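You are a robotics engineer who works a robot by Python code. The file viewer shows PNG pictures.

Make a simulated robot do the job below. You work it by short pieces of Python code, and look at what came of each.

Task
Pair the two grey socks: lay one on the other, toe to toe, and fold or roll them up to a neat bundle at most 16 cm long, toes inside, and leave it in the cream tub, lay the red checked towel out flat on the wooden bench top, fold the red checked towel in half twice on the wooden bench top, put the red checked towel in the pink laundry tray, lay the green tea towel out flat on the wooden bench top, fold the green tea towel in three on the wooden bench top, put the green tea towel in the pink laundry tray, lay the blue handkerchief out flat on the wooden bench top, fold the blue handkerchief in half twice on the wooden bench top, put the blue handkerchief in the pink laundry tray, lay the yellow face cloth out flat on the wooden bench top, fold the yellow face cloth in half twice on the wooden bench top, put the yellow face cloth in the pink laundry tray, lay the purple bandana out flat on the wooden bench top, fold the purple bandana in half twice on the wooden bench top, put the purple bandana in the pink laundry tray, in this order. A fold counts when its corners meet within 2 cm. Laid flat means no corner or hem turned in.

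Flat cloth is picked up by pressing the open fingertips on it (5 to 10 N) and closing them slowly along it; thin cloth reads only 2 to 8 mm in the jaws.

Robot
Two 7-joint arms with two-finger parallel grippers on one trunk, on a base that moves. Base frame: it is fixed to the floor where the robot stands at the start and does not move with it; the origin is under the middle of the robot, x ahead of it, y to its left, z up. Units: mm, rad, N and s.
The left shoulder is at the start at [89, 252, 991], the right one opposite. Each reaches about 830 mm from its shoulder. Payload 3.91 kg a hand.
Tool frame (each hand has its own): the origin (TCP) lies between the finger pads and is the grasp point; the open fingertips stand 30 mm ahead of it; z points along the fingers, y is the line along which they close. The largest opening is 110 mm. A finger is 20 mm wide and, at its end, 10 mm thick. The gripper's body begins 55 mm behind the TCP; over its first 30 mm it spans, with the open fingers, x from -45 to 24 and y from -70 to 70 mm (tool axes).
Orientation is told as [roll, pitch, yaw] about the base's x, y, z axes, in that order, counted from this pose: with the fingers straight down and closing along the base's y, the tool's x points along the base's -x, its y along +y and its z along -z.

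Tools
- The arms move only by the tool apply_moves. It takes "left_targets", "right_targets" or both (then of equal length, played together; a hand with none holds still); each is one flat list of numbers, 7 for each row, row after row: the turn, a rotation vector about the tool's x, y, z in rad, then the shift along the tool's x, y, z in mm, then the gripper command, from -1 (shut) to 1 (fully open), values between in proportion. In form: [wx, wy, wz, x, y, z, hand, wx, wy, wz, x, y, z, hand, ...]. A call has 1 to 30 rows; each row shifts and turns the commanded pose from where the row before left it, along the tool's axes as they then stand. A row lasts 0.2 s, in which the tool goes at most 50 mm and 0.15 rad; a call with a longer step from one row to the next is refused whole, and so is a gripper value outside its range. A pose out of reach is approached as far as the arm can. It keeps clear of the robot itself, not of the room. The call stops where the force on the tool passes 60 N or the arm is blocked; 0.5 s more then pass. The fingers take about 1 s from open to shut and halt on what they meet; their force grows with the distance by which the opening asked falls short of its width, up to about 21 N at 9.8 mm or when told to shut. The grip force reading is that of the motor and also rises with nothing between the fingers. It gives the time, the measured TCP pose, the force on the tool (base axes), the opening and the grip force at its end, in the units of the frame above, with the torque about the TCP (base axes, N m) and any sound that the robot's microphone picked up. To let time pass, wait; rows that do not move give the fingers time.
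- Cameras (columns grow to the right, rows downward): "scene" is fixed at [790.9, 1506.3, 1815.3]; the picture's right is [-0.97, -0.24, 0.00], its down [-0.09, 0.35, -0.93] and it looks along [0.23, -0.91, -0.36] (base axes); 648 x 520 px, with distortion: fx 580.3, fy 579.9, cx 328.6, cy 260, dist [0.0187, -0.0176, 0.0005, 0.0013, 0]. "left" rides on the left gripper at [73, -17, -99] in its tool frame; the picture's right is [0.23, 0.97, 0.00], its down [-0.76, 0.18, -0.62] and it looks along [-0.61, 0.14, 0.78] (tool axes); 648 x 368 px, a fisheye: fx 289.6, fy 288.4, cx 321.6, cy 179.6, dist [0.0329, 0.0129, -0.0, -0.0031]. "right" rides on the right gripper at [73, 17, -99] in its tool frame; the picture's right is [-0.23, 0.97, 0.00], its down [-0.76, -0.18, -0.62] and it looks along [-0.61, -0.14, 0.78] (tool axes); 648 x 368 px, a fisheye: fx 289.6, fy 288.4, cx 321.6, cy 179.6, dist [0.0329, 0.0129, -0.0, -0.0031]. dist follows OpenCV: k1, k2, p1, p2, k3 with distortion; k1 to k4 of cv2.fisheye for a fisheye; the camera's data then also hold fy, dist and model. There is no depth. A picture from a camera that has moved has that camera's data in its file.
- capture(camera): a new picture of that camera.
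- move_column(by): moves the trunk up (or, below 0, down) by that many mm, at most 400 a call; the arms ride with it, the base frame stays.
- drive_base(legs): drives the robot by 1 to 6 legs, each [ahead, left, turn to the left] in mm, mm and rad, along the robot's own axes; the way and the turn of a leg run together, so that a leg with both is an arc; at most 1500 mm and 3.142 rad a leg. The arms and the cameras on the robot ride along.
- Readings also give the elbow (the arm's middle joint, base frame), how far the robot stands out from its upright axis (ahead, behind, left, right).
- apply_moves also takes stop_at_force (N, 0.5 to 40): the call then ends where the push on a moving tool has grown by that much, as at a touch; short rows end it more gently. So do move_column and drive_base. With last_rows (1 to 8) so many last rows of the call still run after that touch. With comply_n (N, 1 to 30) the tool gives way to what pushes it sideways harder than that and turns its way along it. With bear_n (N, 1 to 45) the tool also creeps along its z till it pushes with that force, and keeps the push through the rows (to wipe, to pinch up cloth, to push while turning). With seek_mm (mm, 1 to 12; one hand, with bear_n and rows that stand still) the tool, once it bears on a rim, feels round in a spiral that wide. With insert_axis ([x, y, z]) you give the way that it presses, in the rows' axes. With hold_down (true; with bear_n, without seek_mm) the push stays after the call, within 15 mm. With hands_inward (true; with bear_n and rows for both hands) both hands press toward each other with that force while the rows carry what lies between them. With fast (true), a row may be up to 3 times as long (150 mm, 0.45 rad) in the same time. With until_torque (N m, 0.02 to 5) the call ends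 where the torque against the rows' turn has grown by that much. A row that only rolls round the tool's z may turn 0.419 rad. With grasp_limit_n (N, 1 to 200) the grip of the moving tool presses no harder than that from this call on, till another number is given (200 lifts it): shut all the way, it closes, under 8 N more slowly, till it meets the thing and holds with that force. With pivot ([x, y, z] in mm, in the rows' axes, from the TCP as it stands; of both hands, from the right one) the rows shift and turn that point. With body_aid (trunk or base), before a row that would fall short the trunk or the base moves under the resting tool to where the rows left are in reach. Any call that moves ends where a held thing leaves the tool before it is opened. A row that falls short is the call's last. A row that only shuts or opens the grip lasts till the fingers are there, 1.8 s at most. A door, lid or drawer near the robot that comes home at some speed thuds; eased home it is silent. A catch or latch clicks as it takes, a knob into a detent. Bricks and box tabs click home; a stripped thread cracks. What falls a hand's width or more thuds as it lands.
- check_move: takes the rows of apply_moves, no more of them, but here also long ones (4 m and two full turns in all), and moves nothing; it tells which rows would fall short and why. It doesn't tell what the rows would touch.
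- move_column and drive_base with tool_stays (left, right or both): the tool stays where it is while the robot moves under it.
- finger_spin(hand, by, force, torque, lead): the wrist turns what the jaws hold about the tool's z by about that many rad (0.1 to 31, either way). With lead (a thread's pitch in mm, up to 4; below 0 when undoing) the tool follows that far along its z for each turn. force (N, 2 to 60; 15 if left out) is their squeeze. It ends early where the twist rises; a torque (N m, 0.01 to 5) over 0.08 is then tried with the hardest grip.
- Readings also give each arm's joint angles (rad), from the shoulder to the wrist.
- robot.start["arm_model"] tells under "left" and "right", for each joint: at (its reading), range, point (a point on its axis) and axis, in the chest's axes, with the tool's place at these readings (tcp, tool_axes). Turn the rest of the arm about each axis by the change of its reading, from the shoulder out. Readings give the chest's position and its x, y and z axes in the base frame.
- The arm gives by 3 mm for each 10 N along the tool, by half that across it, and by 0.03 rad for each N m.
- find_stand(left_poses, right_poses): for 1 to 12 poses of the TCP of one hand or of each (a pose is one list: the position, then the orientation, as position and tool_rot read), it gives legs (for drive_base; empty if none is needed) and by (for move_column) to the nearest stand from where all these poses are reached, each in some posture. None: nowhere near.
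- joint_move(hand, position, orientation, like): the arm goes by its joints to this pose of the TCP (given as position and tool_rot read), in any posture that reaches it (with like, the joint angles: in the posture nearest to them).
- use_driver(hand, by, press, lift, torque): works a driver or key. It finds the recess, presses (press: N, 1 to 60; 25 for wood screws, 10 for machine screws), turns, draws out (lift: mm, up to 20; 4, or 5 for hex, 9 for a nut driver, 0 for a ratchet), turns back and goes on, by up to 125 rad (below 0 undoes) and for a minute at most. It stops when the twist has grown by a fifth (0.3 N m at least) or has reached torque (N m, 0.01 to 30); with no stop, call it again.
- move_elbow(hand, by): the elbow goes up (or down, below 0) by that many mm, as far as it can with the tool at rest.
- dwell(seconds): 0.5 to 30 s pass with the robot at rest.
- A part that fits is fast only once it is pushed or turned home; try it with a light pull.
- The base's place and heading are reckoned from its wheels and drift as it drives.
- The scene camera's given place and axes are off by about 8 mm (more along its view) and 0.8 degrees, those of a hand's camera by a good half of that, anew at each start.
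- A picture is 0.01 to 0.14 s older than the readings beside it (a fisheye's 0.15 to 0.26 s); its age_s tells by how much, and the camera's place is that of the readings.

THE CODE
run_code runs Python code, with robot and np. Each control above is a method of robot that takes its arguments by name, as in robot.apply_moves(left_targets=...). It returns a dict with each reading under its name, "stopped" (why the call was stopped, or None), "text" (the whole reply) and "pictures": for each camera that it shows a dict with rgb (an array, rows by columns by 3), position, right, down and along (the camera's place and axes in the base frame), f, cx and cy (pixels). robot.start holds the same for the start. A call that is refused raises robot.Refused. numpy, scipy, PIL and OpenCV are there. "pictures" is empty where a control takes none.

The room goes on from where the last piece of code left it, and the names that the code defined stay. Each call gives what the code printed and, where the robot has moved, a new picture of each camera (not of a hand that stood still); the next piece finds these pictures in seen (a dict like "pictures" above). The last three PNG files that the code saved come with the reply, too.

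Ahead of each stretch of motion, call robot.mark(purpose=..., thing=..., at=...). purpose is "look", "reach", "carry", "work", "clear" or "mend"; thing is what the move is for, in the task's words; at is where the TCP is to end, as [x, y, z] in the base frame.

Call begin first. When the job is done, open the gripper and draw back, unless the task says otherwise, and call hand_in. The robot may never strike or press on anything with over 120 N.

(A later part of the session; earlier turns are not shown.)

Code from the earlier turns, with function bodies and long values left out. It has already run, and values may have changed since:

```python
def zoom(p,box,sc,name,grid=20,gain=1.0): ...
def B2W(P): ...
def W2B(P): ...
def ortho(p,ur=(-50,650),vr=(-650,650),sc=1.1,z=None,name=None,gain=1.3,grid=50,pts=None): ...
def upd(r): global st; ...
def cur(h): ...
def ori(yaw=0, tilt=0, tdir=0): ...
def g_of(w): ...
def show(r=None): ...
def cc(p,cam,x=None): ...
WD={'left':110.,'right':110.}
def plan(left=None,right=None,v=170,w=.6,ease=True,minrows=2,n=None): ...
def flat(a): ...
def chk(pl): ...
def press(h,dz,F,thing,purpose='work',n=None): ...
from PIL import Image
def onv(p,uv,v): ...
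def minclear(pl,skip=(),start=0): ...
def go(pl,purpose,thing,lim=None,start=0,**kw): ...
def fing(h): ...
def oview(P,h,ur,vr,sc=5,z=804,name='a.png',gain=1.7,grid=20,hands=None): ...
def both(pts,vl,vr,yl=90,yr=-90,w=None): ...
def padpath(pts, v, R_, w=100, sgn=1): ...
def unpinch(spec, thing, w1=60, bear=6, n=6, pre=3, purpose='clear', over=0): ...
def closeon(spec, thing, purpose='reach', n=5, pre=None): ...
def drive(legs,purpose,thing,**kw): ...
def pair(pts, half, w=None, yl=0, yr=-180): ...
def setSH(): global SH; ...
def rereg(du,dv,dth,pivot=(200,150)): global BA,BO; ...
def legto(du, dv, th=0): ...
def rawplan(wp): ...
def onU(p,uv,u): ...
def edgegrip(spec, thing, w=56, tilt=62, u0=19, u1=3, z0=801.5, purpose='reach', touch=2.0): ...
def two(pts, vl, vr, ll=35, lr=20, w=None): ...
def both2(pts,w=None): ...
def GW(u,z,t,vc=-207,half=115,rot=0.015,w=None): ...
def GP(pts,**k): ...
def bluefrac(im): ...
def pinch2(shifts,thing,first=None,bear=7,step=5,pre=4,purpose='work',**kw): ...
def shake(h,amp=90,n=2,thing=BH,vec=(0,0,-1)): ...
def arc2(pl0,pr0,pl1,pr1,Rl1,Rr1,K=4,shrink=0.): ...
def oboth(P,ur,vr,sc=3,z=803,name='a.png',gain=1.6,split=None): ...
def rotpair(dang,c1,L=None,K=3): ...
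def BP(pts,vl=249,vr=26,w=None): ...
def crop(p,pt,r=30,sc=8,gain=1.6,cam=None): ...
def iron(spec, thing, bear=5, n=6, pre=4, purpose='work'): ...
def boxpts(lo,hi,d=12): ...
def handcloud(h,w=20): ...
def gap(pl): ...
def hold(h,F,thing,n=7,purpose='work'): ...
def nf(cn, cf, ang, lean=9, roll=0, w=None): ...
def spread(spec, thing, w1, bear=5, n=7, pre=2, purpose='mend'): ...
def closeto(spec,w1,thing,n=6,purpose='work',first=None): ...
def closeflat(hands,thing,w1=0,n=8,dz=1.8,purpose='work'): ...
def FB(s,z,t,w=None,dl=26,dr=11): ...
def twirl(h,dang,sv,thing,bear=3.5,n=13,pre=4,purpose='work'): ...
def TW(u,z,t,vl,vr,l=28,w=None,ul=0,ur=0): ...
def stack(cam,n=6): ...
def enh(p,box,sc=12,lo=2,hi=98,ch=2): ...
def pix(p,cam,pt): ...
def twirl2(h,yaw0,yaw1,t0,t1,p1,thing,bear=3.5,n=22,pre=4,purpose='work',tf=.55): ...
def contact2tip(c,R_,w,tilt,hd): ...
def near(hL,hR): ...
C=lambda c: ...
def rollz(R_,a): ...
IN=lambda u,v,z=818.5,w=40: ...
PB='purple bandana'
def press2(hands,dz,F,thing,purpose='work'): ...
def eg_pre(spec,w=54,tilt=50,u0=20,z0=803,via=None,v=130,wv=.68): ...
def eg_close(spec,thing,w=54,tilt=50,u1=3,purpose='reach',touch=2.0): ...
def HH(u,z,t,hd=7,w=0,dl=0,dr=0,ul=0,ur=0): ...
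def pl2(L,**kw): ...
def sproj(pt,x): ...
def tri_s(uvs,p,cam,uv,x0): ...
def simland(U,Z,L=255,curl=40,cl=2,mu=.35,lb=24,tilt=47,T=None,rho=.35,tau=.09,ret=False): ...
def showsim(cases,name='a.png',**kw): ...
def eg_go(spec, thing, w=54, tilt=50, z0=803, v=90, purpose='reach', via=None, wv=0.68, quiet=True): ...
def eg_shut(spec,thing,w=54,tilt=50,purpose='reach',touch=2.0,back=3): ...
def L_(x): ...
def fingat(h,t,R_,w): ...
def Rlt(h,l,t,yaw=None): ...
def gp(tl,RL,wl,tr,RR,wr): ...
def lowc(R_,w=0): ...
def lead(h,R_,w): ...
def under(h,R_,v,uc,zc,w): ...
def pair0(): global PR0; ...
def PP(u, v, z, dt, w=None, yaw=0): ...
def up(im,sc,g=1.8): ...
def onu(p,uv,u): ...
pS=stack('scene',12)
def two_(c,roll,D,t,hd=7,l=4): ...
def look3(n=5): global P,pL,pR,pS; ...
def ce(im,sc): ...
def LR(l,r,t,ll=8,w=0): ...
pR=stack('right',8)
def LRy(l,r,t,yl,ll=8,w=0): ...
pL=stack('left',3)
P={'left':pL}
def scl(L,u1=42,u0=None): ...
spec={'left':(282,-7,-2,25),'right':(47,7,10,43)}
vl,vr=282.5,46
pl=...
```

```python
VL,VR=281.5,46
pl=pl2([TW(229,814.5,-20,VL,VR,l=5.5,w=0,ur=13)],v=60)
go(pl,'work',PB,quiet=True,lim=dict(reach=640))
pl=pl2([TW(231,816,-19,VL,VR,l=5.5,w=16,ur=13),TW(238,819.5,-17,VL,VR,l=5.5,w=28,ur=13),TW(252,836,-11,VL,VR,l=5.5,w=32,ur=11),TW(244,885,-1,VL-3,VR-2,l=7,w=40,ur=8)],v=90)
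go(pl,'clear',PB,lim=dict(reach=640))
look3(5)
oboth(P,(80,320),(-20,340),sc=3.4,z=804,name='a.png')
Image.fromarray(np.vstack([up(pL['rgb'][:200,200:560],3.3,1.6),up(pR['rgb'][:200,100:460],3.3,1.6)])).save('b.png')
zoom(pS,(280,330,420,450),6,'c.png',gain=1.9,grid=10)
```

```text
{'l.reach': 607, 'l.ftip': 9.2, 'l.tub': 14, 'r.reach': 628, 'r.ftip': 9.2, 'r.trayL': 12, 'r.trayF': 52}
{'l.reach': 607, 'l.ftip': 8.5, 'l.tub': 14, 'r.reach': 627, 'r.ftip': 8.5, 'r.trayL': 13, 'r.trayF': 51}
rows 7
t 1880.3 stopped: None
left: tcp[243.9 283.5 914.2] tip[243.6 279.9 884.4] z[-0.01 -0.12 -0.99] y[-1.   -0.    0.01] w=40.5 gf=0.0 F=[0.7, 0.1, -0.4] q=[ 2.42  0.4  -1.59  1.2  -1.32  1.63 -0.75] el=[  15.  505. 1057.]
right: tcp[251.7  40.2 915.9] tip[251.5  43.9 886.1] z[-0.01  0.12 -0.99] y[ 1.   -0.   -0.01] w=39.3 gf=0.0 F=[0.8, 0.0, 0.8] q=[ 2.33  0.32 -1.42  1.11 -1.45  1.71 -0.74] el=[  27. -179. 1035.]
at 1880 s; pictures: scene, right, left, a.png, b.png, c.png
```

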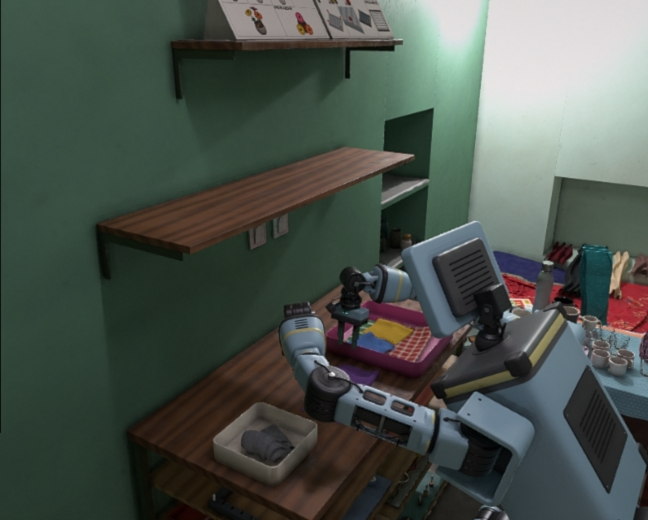

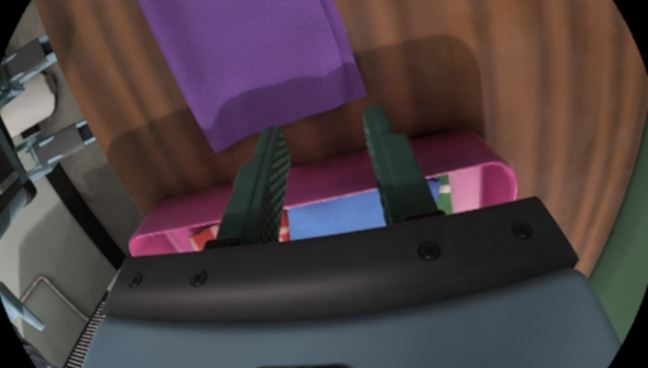

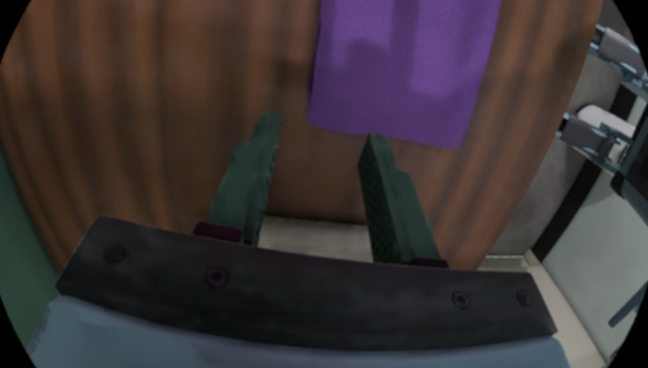

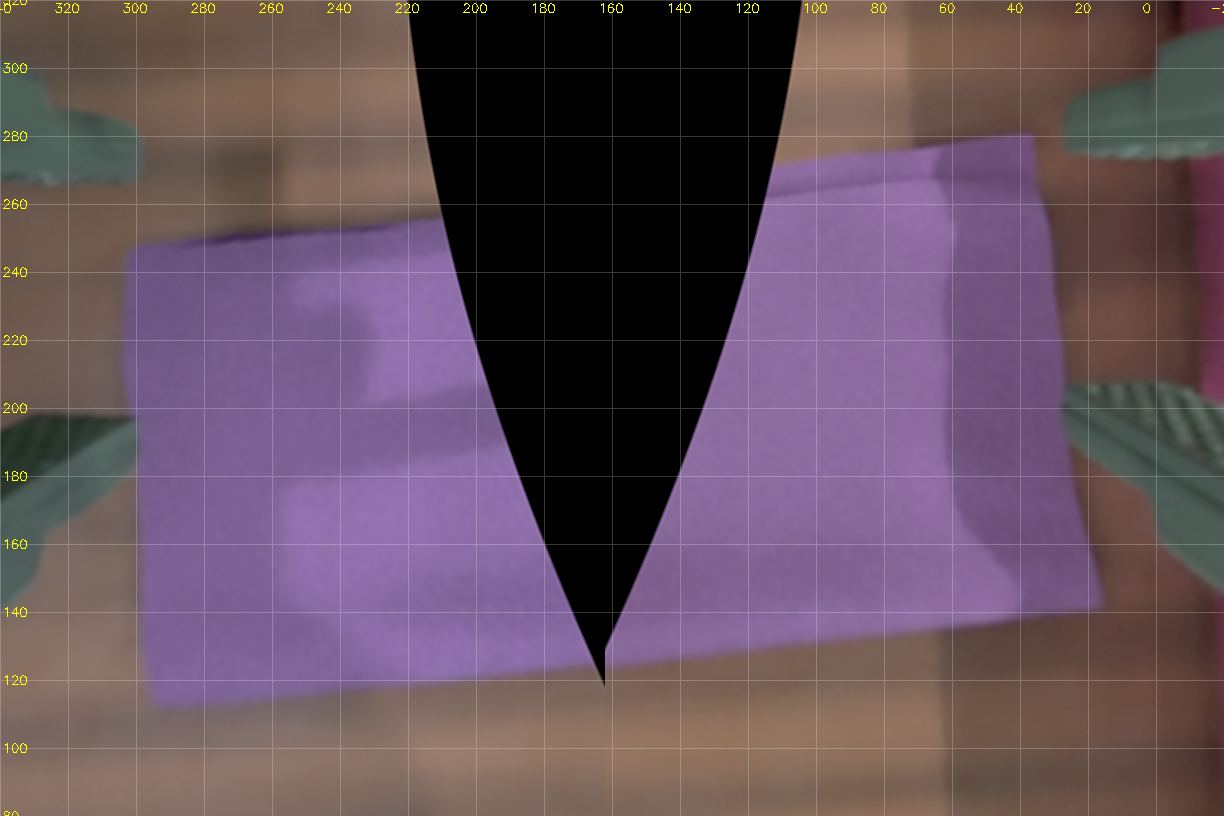

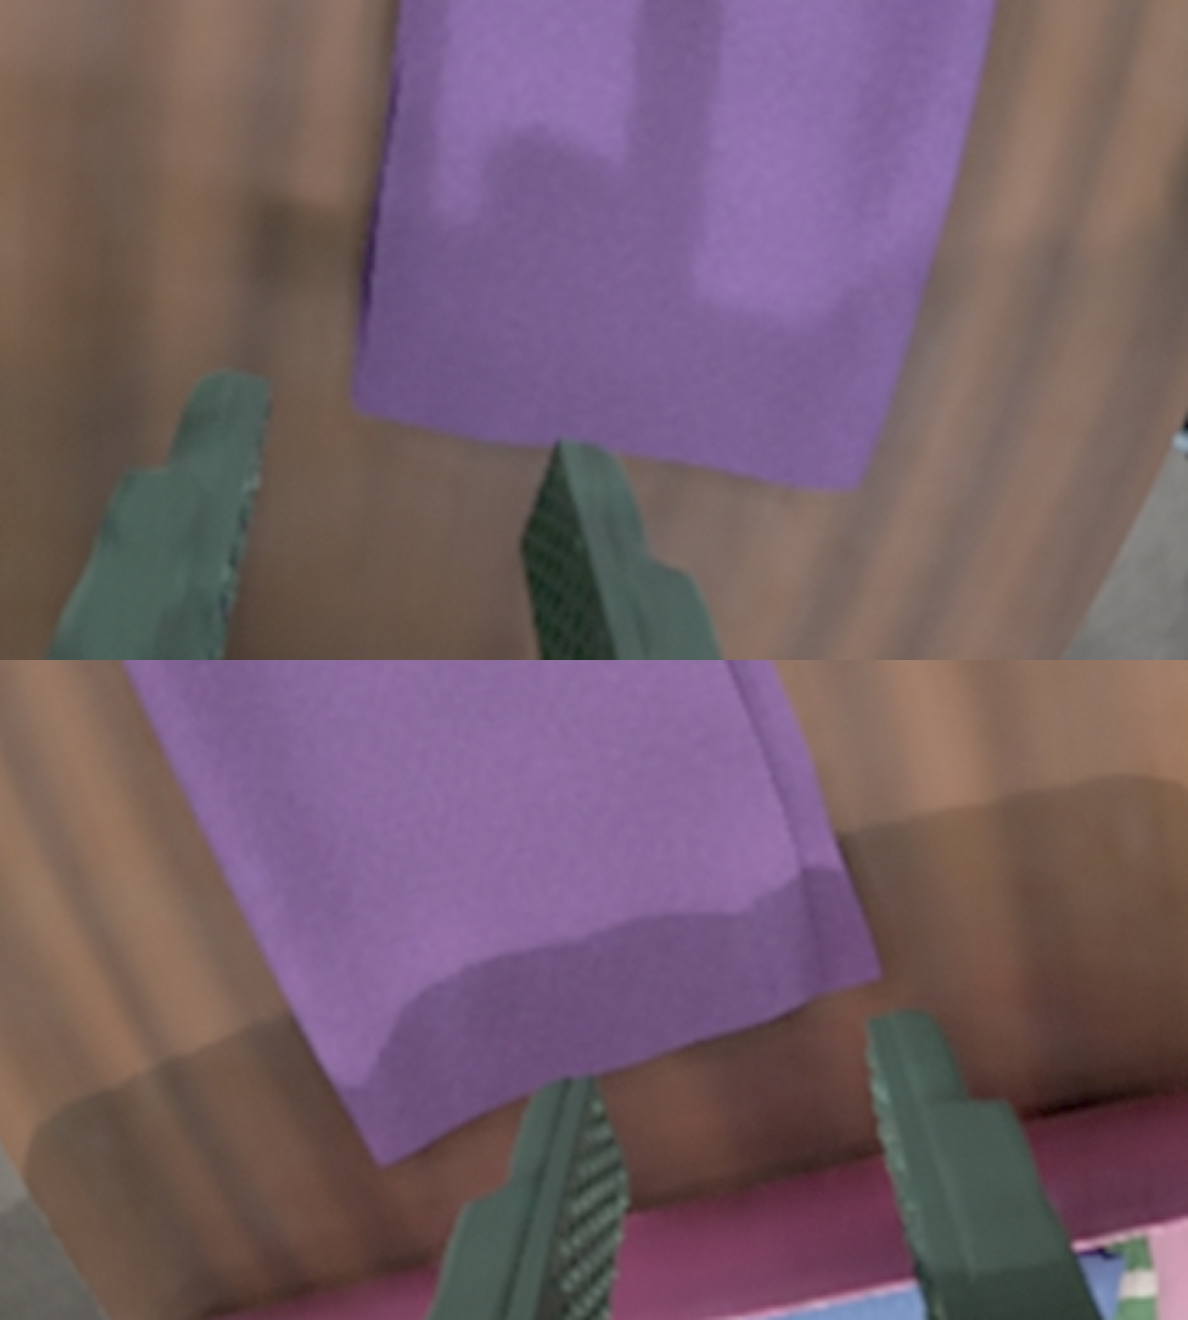

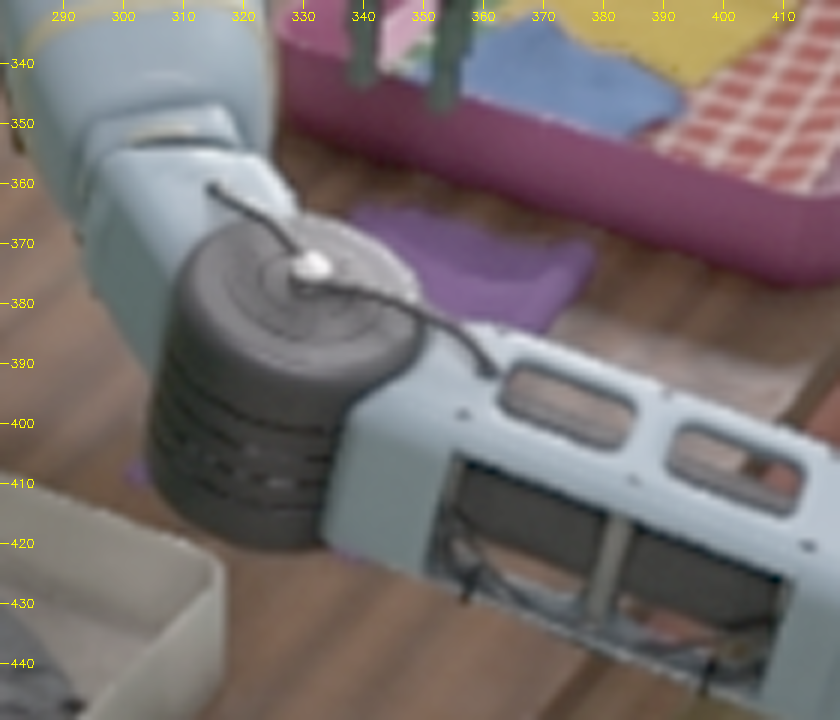

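```python
pR=stack('right',16);pL=stack('left',16)
Image.fromarray(np.hstack([up(pR['rgb'][0:125,295:385],8,1.5),ce(pR['rgb'][0:125,295:385],8)])).save('a.png')
Image.fromarray(np.hstack([up(pL['rgb'][20:145,285:375],8,1.5),ce(pL['rgb'][20:145,285:375],8)])).save('b.png')
print(W2B(cc(pR,'right')['position']).round(),W2B(cc(pL,'left')['position']).round())
```

```text
[ 268.  101. 1024.] [ 262.  224. 1014.]
at 1880 s; pictures: a.png, b.png
```

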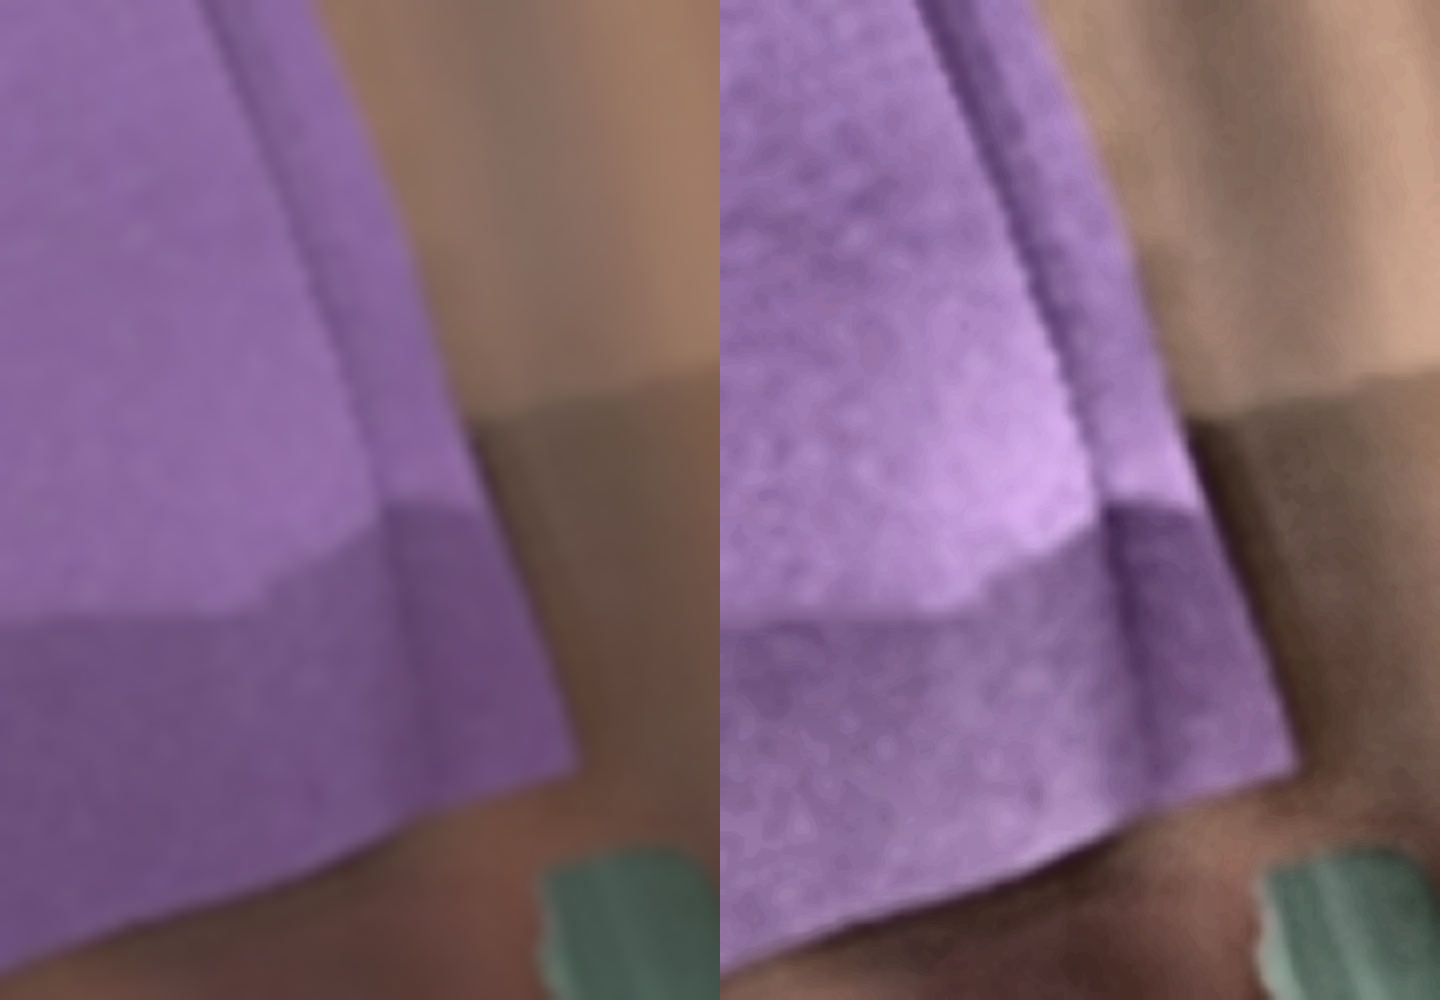

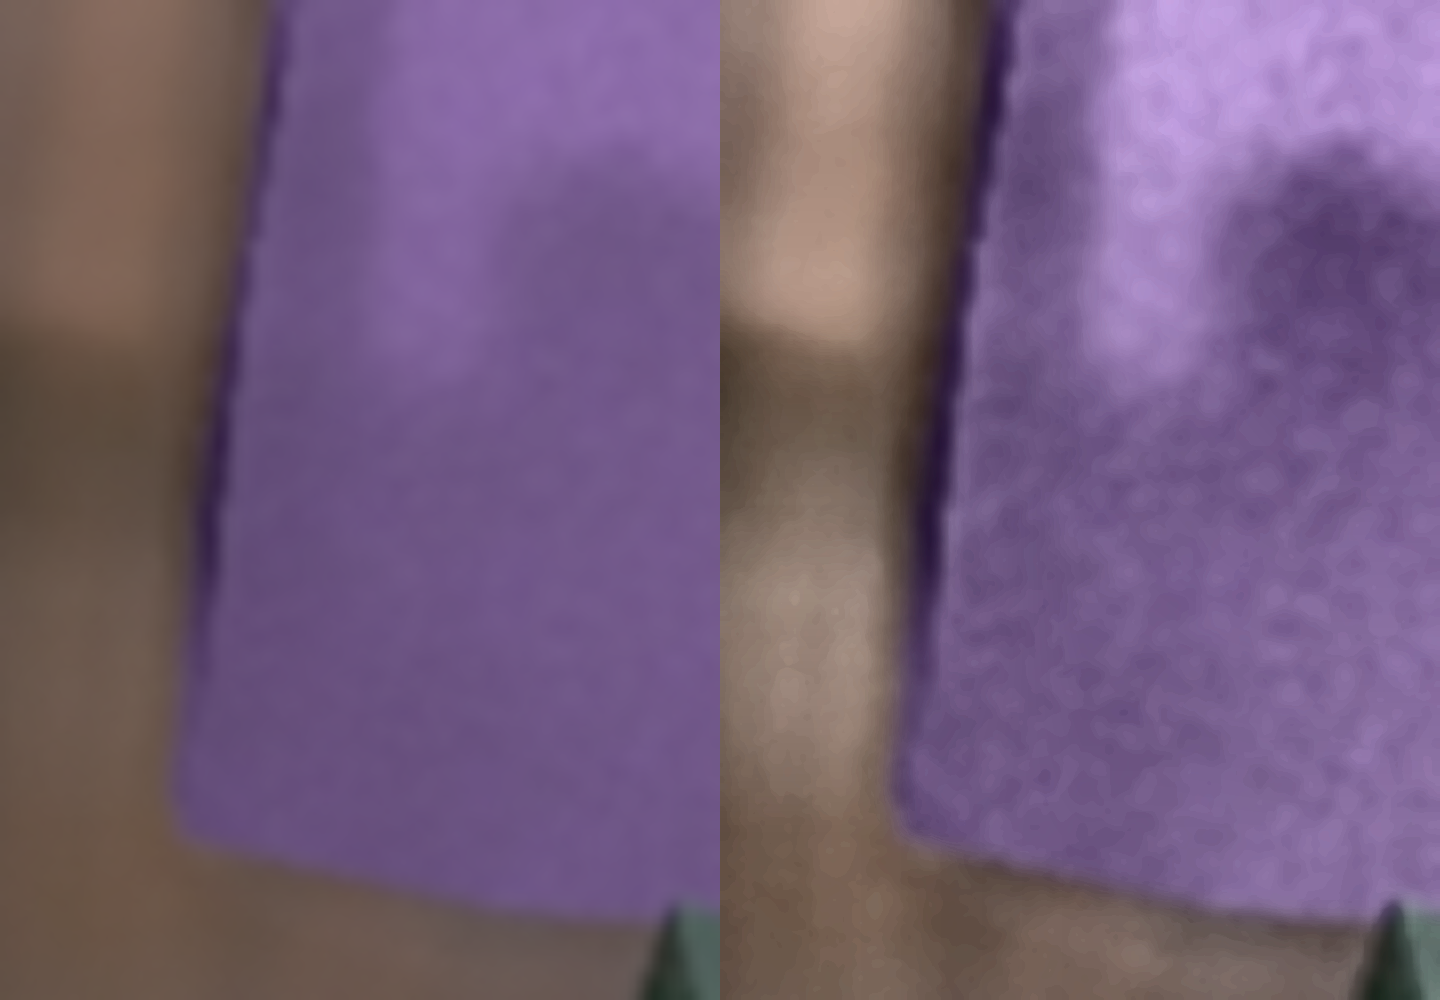

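```python
Rs=Rlt('right',3,-8,yaw=-87)
pl=plan(right=[((264,47,845),Rs,22),((268,48,814),Rs,13)],v=110)
g_=gap(pl);print(g_);assert min(g_)>15
go(pl,'mend',PB,lim=dict(reach=640))
pR=stack('right',8);pR['rgb']=pR['rgb'].astype(np.uint8);P={'right':pR}
oview(P,'right',(225,305),(10,110),sc=9,z=804,name='a.png',grid=10)
Image.fromarray(ce(pR['rgb'][0:190,240:420],5)).save('b.png')
```

```text
[72, 69, 64, 68, 70]
{'r.reach': 613, 'r.ftip': 10.2, 'r.trayL': 33, 'r.trayF': 54}
rows 5
t 1881.6 stopped: None
left: tcp[243.7 283.  914.2] tip[243.3 279.4 884.4] z[-0.01 -0.12 -0.99] y[-1.   -0.    0.01] w=40.5 gf=0.1 F=[-0.6, -0.8, -0.3] q=[ 2.42  0.4  -1.59  1.2  -1.32  1.63 -0.75] el=[  15.  505. 1057.]
right: tcp[271.7  46.8 842. ] tip[267.3  48.2 812.4] z[-0.15  0.05 -0.99] y[ 0.99  0.05 -0.15] w=12.6 gf=0.1 F=[-0.5, -0.3, 0.1] q=[ 2.24  0.14 -1.49  0.78 -1.48  1.75 -0.97] el=[  36. -121. 1005.]
at 1882 s; pictures: scene, right, a.png, b.png
```

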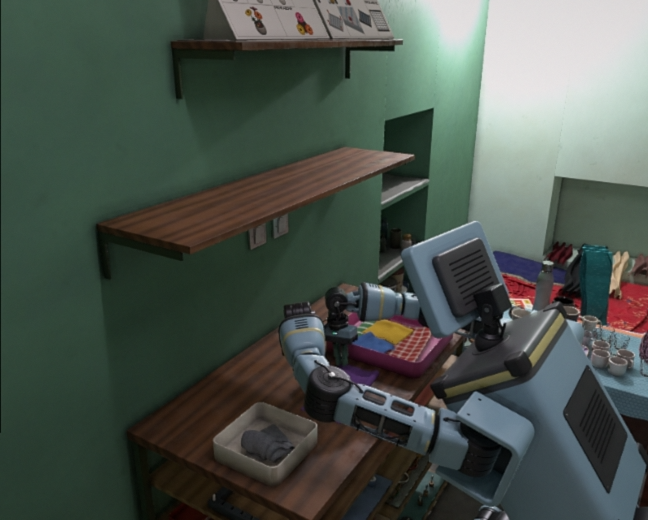

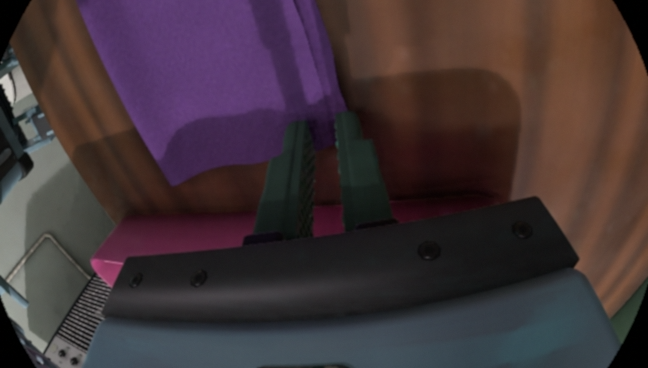

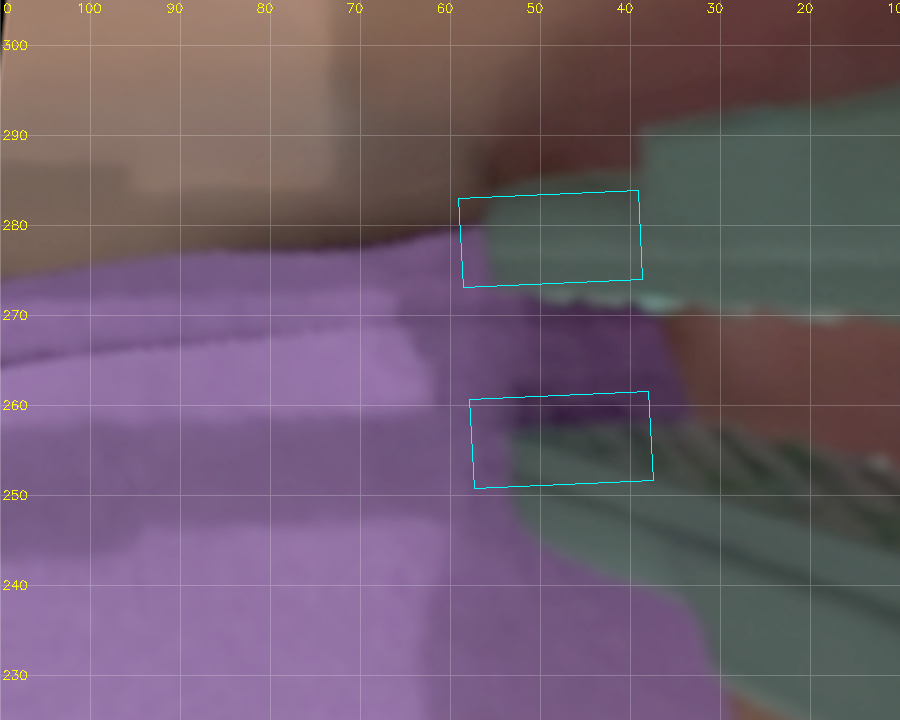

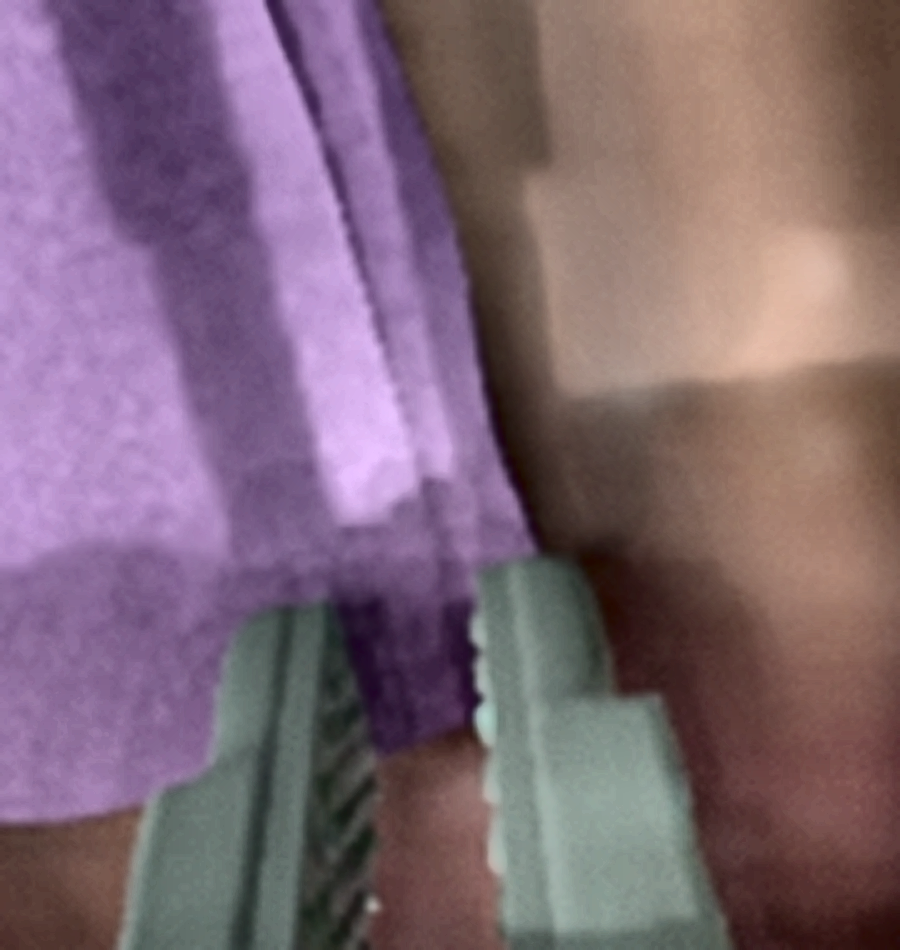

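```python
h='right';R_=cur(h)[1];g0=g_of(13)
robot.mark(purpose='mend',thing=PB,at=flat(B2W(cur(h)[0]+[7,0,-9])))
d=R_.T@np.array([1.0,0,-3.6]);upd(robot.apply_moves(right_targets=flat([[0,0,0,*d,g0]]*3),stop_at_force=2.5));show()
y_=R_[:,1]*np.sign(R_[0,1]);y_[2]=0;d=R_.T@(y_*2.1)
r=upd(robot.apply_moves(right_targets=flat([[0]*6+[g0]]*3+[[0,0,0,*d,g_of(8.8)],[0,0,0,*d,g_of(4.6)],[0]*6+[g_of(4.6)]]),bear_n=4));WD[h]=4.6;show()
pR=stack('right',8);pR['rgb']=pR['rgb'].astype(np.uint8);P={'right':pR}
oview(P,'right',(225,305),(10,110),sc=9,z=804,name='a.png',grid=10)
Image.fromarray(ce(pR['rgb'][0:220,150:420],4)).save('b.png')
```

```text
t 1883.0 stopped: stopped in row 3 (right hand): the force on the tool changed by as much as was asked; the commanded pose now lies on the row's line, as far along as the tool got
left: tcp[243.6 283.  914.2] tip[243.2 279.4 884.4] z[-0.01 -0.12 -0.99] y[-1.   -0.    0.01] w=40.5 gf=0.1 F=[-1.2, 0.2, -0.1] q=[ 2.42  0.4  -1.59  1.2  -1.32  1.63 -0.75] el=[  15.  505. 1057.]
right: tcp[276.5  46.7 834. ] tip[272.1  48.1 804.4] z[-0.15  0.05 -0.99] y[ 0.99  0.05 -0.15] w=12.9 gf=0.0 F=[-0.1, -0.2, 2.1] q=[ 2.23  0.13 -1.5   0.75 -1.48  1.73 -0.99] el=[  40. -117. 1000.]
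t 1884.5 stopped: None
left: tcp[243.5 283.  914.2] tip[243.1 279.4 884.4] z[-0.01 -0.12 -0.99] y[-1.   -0.    0.01] w=40.5 gf=0.1 F=[0.4, -0.6, -0.2] q=[ 2.42  0.4  -1.59  1.2  -1.32  1.63 -0.75] el=[  15.  505. 1057.]
right: tcp[278.5  46.9 831.7] tip[274.2  48.4 802.1] z[-0.15  0.05 -0.99] y[ 0.99  0.06 -0.14] w=4.1 gf=0.1 F=[-0.1, -0.2, 3.7] q=[ 2.23  0.12 -1.5   0.72 -1.49  1.73 -1.01] el=[  38. -110. 1000.]
at 1885 s; pictures: scene, right, a.png, b.png
```

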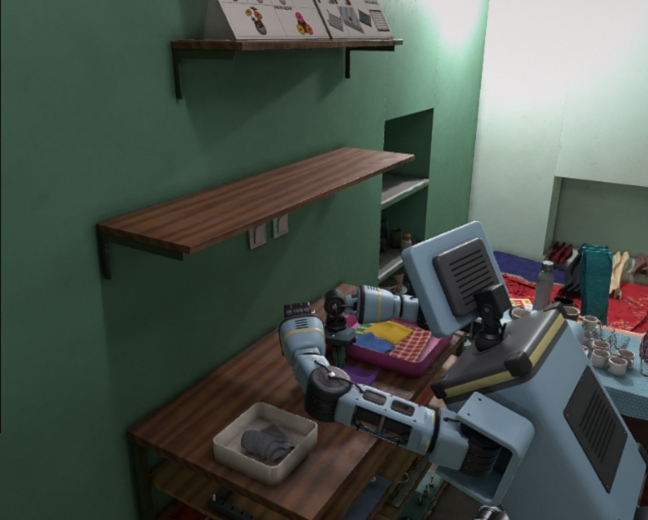

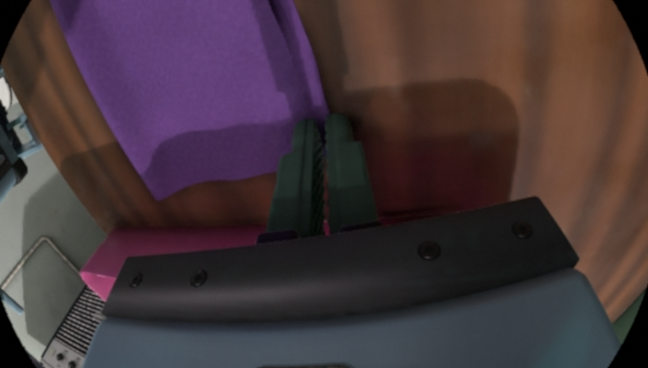

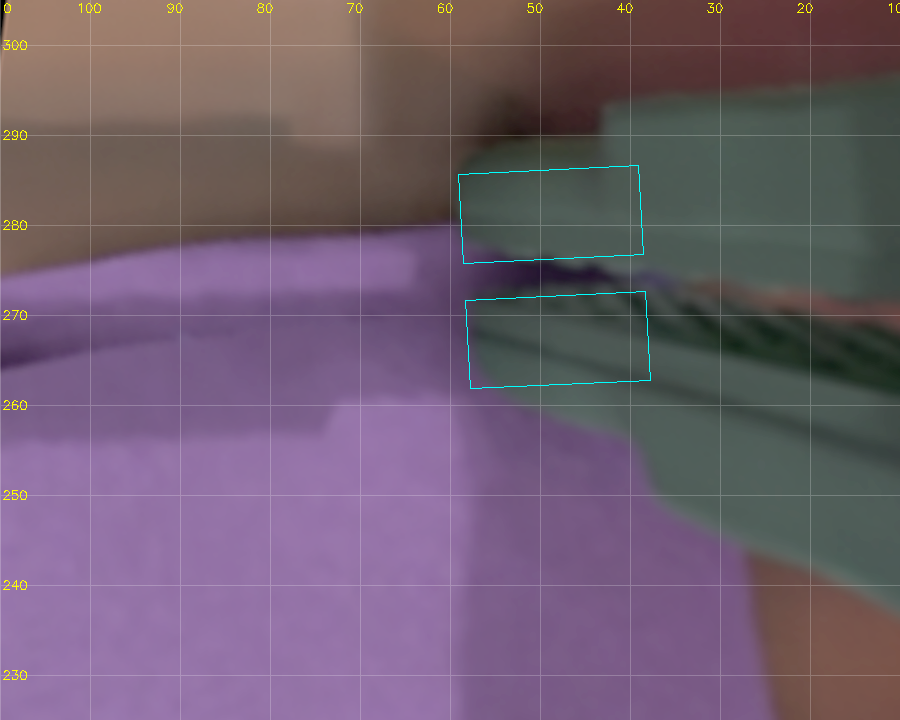

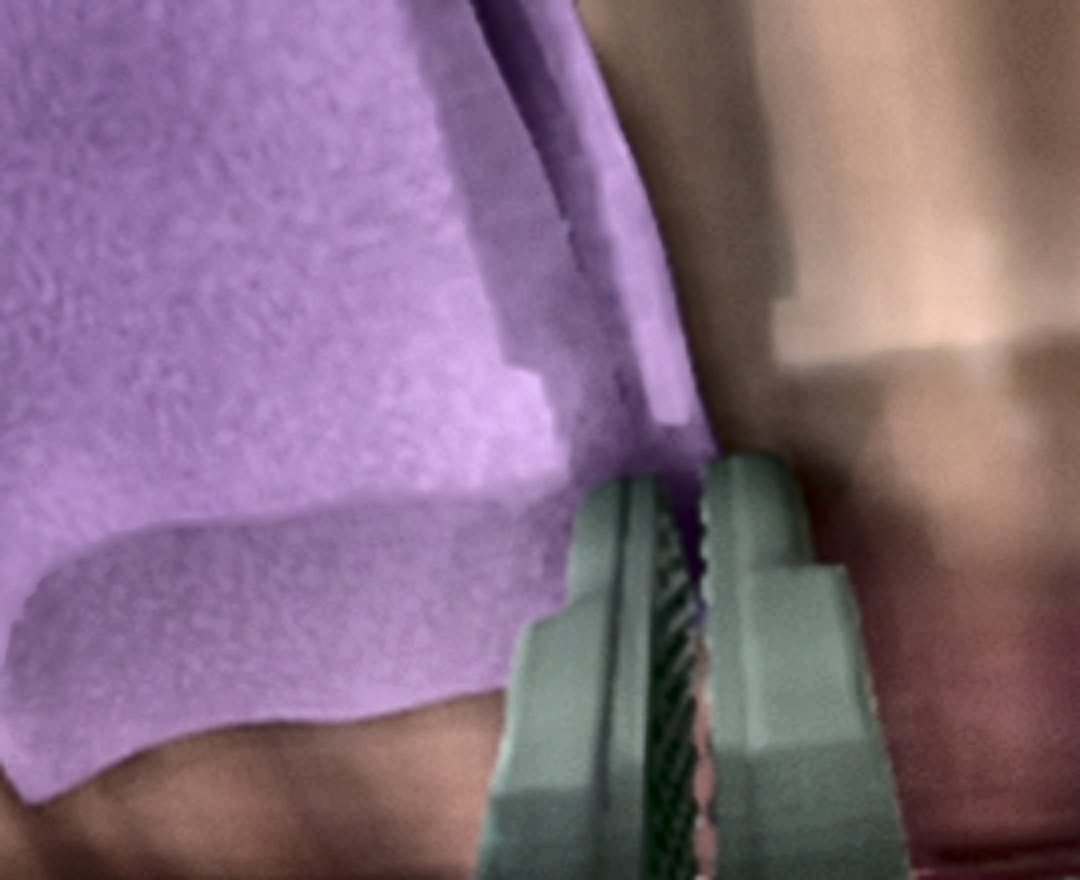

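```python
pl=plan(right=[((274,48,816),None,5),((268,46,850),Rlt('right',5,-5,yaw=-87),30)],v=100)
go(pl,'clear',PB,lim=dict(reach=640))
pR=stack('right',12);pR['rgb']=pR['rgb'].astype(np.uint8);P={'right':pR}
oview(P,'right',(120,305),(0,140),sc=6,z=804,name='a.png',grid=10)
Image.fromarray(ce(pR['rgb'][0:160,260:400],7)).save('b.png')
```

```text
{'r.reach': 620, 'r.ftip': 5.1, 'r.trayL': 29, 'r.trayF': 48}
rows 4
t 1885.8 stopped: None
left: tcp[243.7 283.  914.1] tip[243.3 279.4 884.3] z[-0.01 -0.12 -0.99] y[-1.   -0.    0.01] w=40.5 gf=0.0 F=[-0.3, -0.1, 0.6] q=[ 2.42  0.4  -1.59  1.2  -1.32  1.63 -0.75] el=[  15.  505. 1057.]
right: tcp[272.6  43.7 879.9] tip[269.9  46.2 850.1] z[-0.09  0.08 -0.99] y[ 1.    0.05 -0.08] w=30.3 gf=0.0 F=[-0.2, 0.1, 0.2] q=[ 2.29  0.21 -1.46  0.89 -1.47  1.74 -0.92] el=[  35. -144. 1020.]
at 1886 s; pictures: scene, right, a.png, b.png
```

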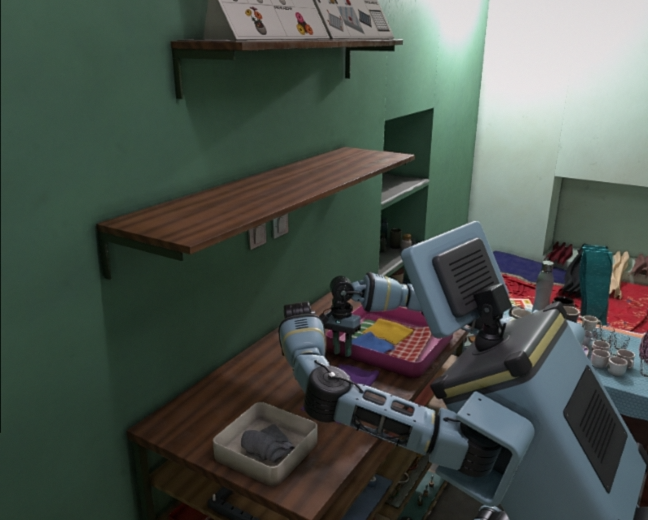

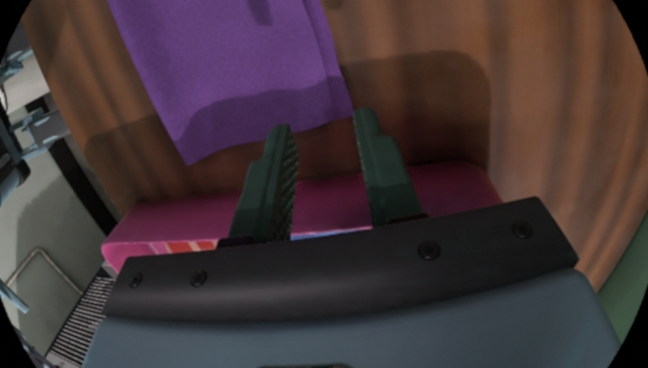

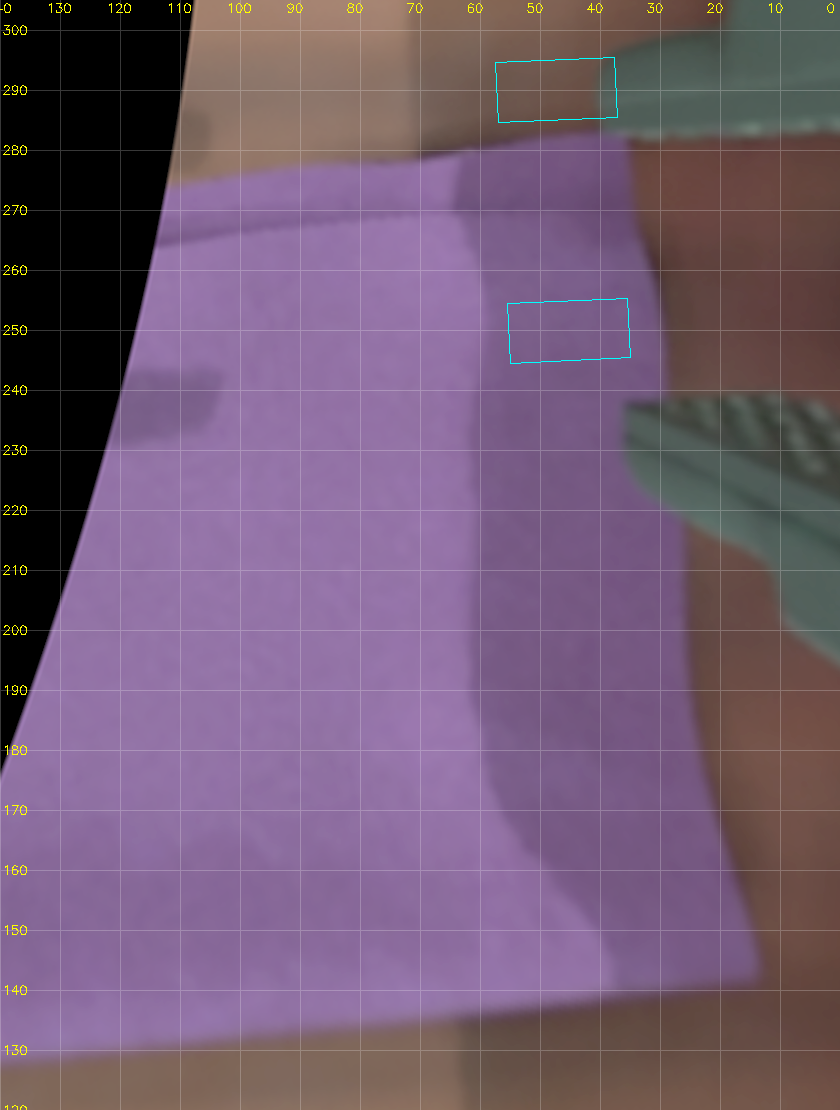

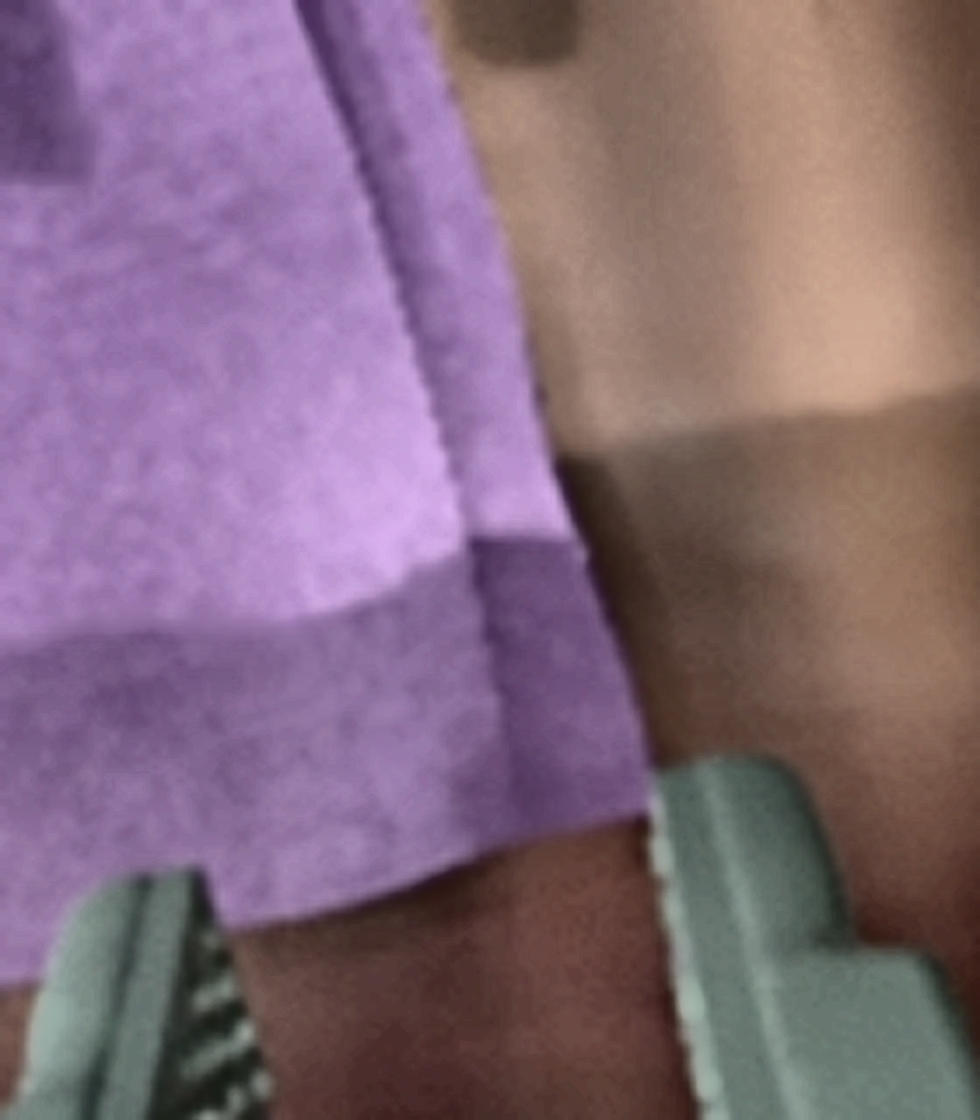

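```python
pl=plan(left=[((226,225,864),ori(48,3,-90),70),((198,163,812),ori(6,0,0),96)],right=[((215,18,900),ori(-90,14,60),42),((130,-5,905),ori(-90,26,35),46)],v=150,w=.68)
g_=gap(pl);print(g_,minclear(pl));assert min(g_)>15
go(pl,'reach',PB,quiet=True)
pt=plan(left=[((160,165,803),ori(50,0,0),96),((120,167,803),ori(94,0,0),96)]);print(gap(pt),minclear(pt),chk(pt));assert min(gap(pt))>12
press('left',10,3,PB,n=3)
twirl('left',88,(-78,4,0),PB,bear=6,n=14,pre=2)
look3(3)
a=ortho(cc(pL,'left'),(-60,300),(40,300),2.6,z=804,gain=1.6,grid=20);b=ortho(cc(pR,'right'),(-60,300),(40,300),2.6,z=804,gain=1.6,grid=20)
Image.fromarray(np.hstack([a,b])).save('a.png')
Image.fromarray(np.vstack([up(pL['rgb'][:260],2,1.6),up(pR['rgb'][:260],2,1.6)])).save('b.png')
```

```text
[66, 58, 48, 42, 38, 35, 32, 33, 38, 46, 57, 67, 70] {('left', 'reach'): 560, ('left', 'ftip'): 11.0, ('right', 'reach'): 601, ('right', 'ftip'): 49.8, ('right', 'trayL'): 32}
{'l.reach': 560, 'l.ftip': 11.0, 'r.reach': 601, 'r.ftip': 49.8, 'r.trayL': 32}
[68, 68, 69, 63, 57, 52, 49, 48, 49, 52, 56, 62, 62, 62, 62] {('left', 'reach'): 547, ('left', 'ftip'): 2.0} every row is in reach
t 1890.2 stopped: None
left: tcp[197.5 161.9 832.1] tip[197.5 161.8 802.1] z[-0.   -0.01 -1.  ] y[-0.11  0.99 -0.  ] w=96.0 gf=0.0 F=[0.1, -0.5, -0.1] q=[ 2.28  0.16 -1.59  1.28 -1.49  1.58 -1.92] el=[  38.  428. 1017.]
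right: tcp[116.6 -12.3 929.5] tip[127.3  -4.6 902.5] z[ 0.36  0.26 -0.9 ] y[ 0.93 -0.05  0.36] w=46.5 gf=0.1 F=[-0.7, -1.4, 0.3] q=[ 2.29  0.87 -1.31  2.12 -1.62  1.46 -0.3 ] el=[ -62. -337. 1019.]
t 1893.9 stopped: None
left: tcp[120.6 165.4 831.9] tip[120.7 165.5 801.9] z[ 0.  0. -1.] y[-1.   -0.07 -0.  ] w=95.6 gf=0.0 F=[1.1, 0.6, 5.9] q=[ 2.3   0.27 -1.6   1.64 -1.48  1.56 -0.12] el=[  32.  462. 1021.]
right: tcp[116.4 -12.3 929.6] tip[127.1  -4.7 902.6] z[ 0.36  0.26 -0.9 ] y[ 0.93 -0.05  0.36] w=46.5 gf=0.0 F=[0.2, -0.5, -0.5] q=[ 2.29  0.87 -1.31  2.12 -1.62  1.46 -0.3 ] el=[ -62. -337. 1019.]
at 1894 s; pictures: scene, right, left, a.png, b.png
```

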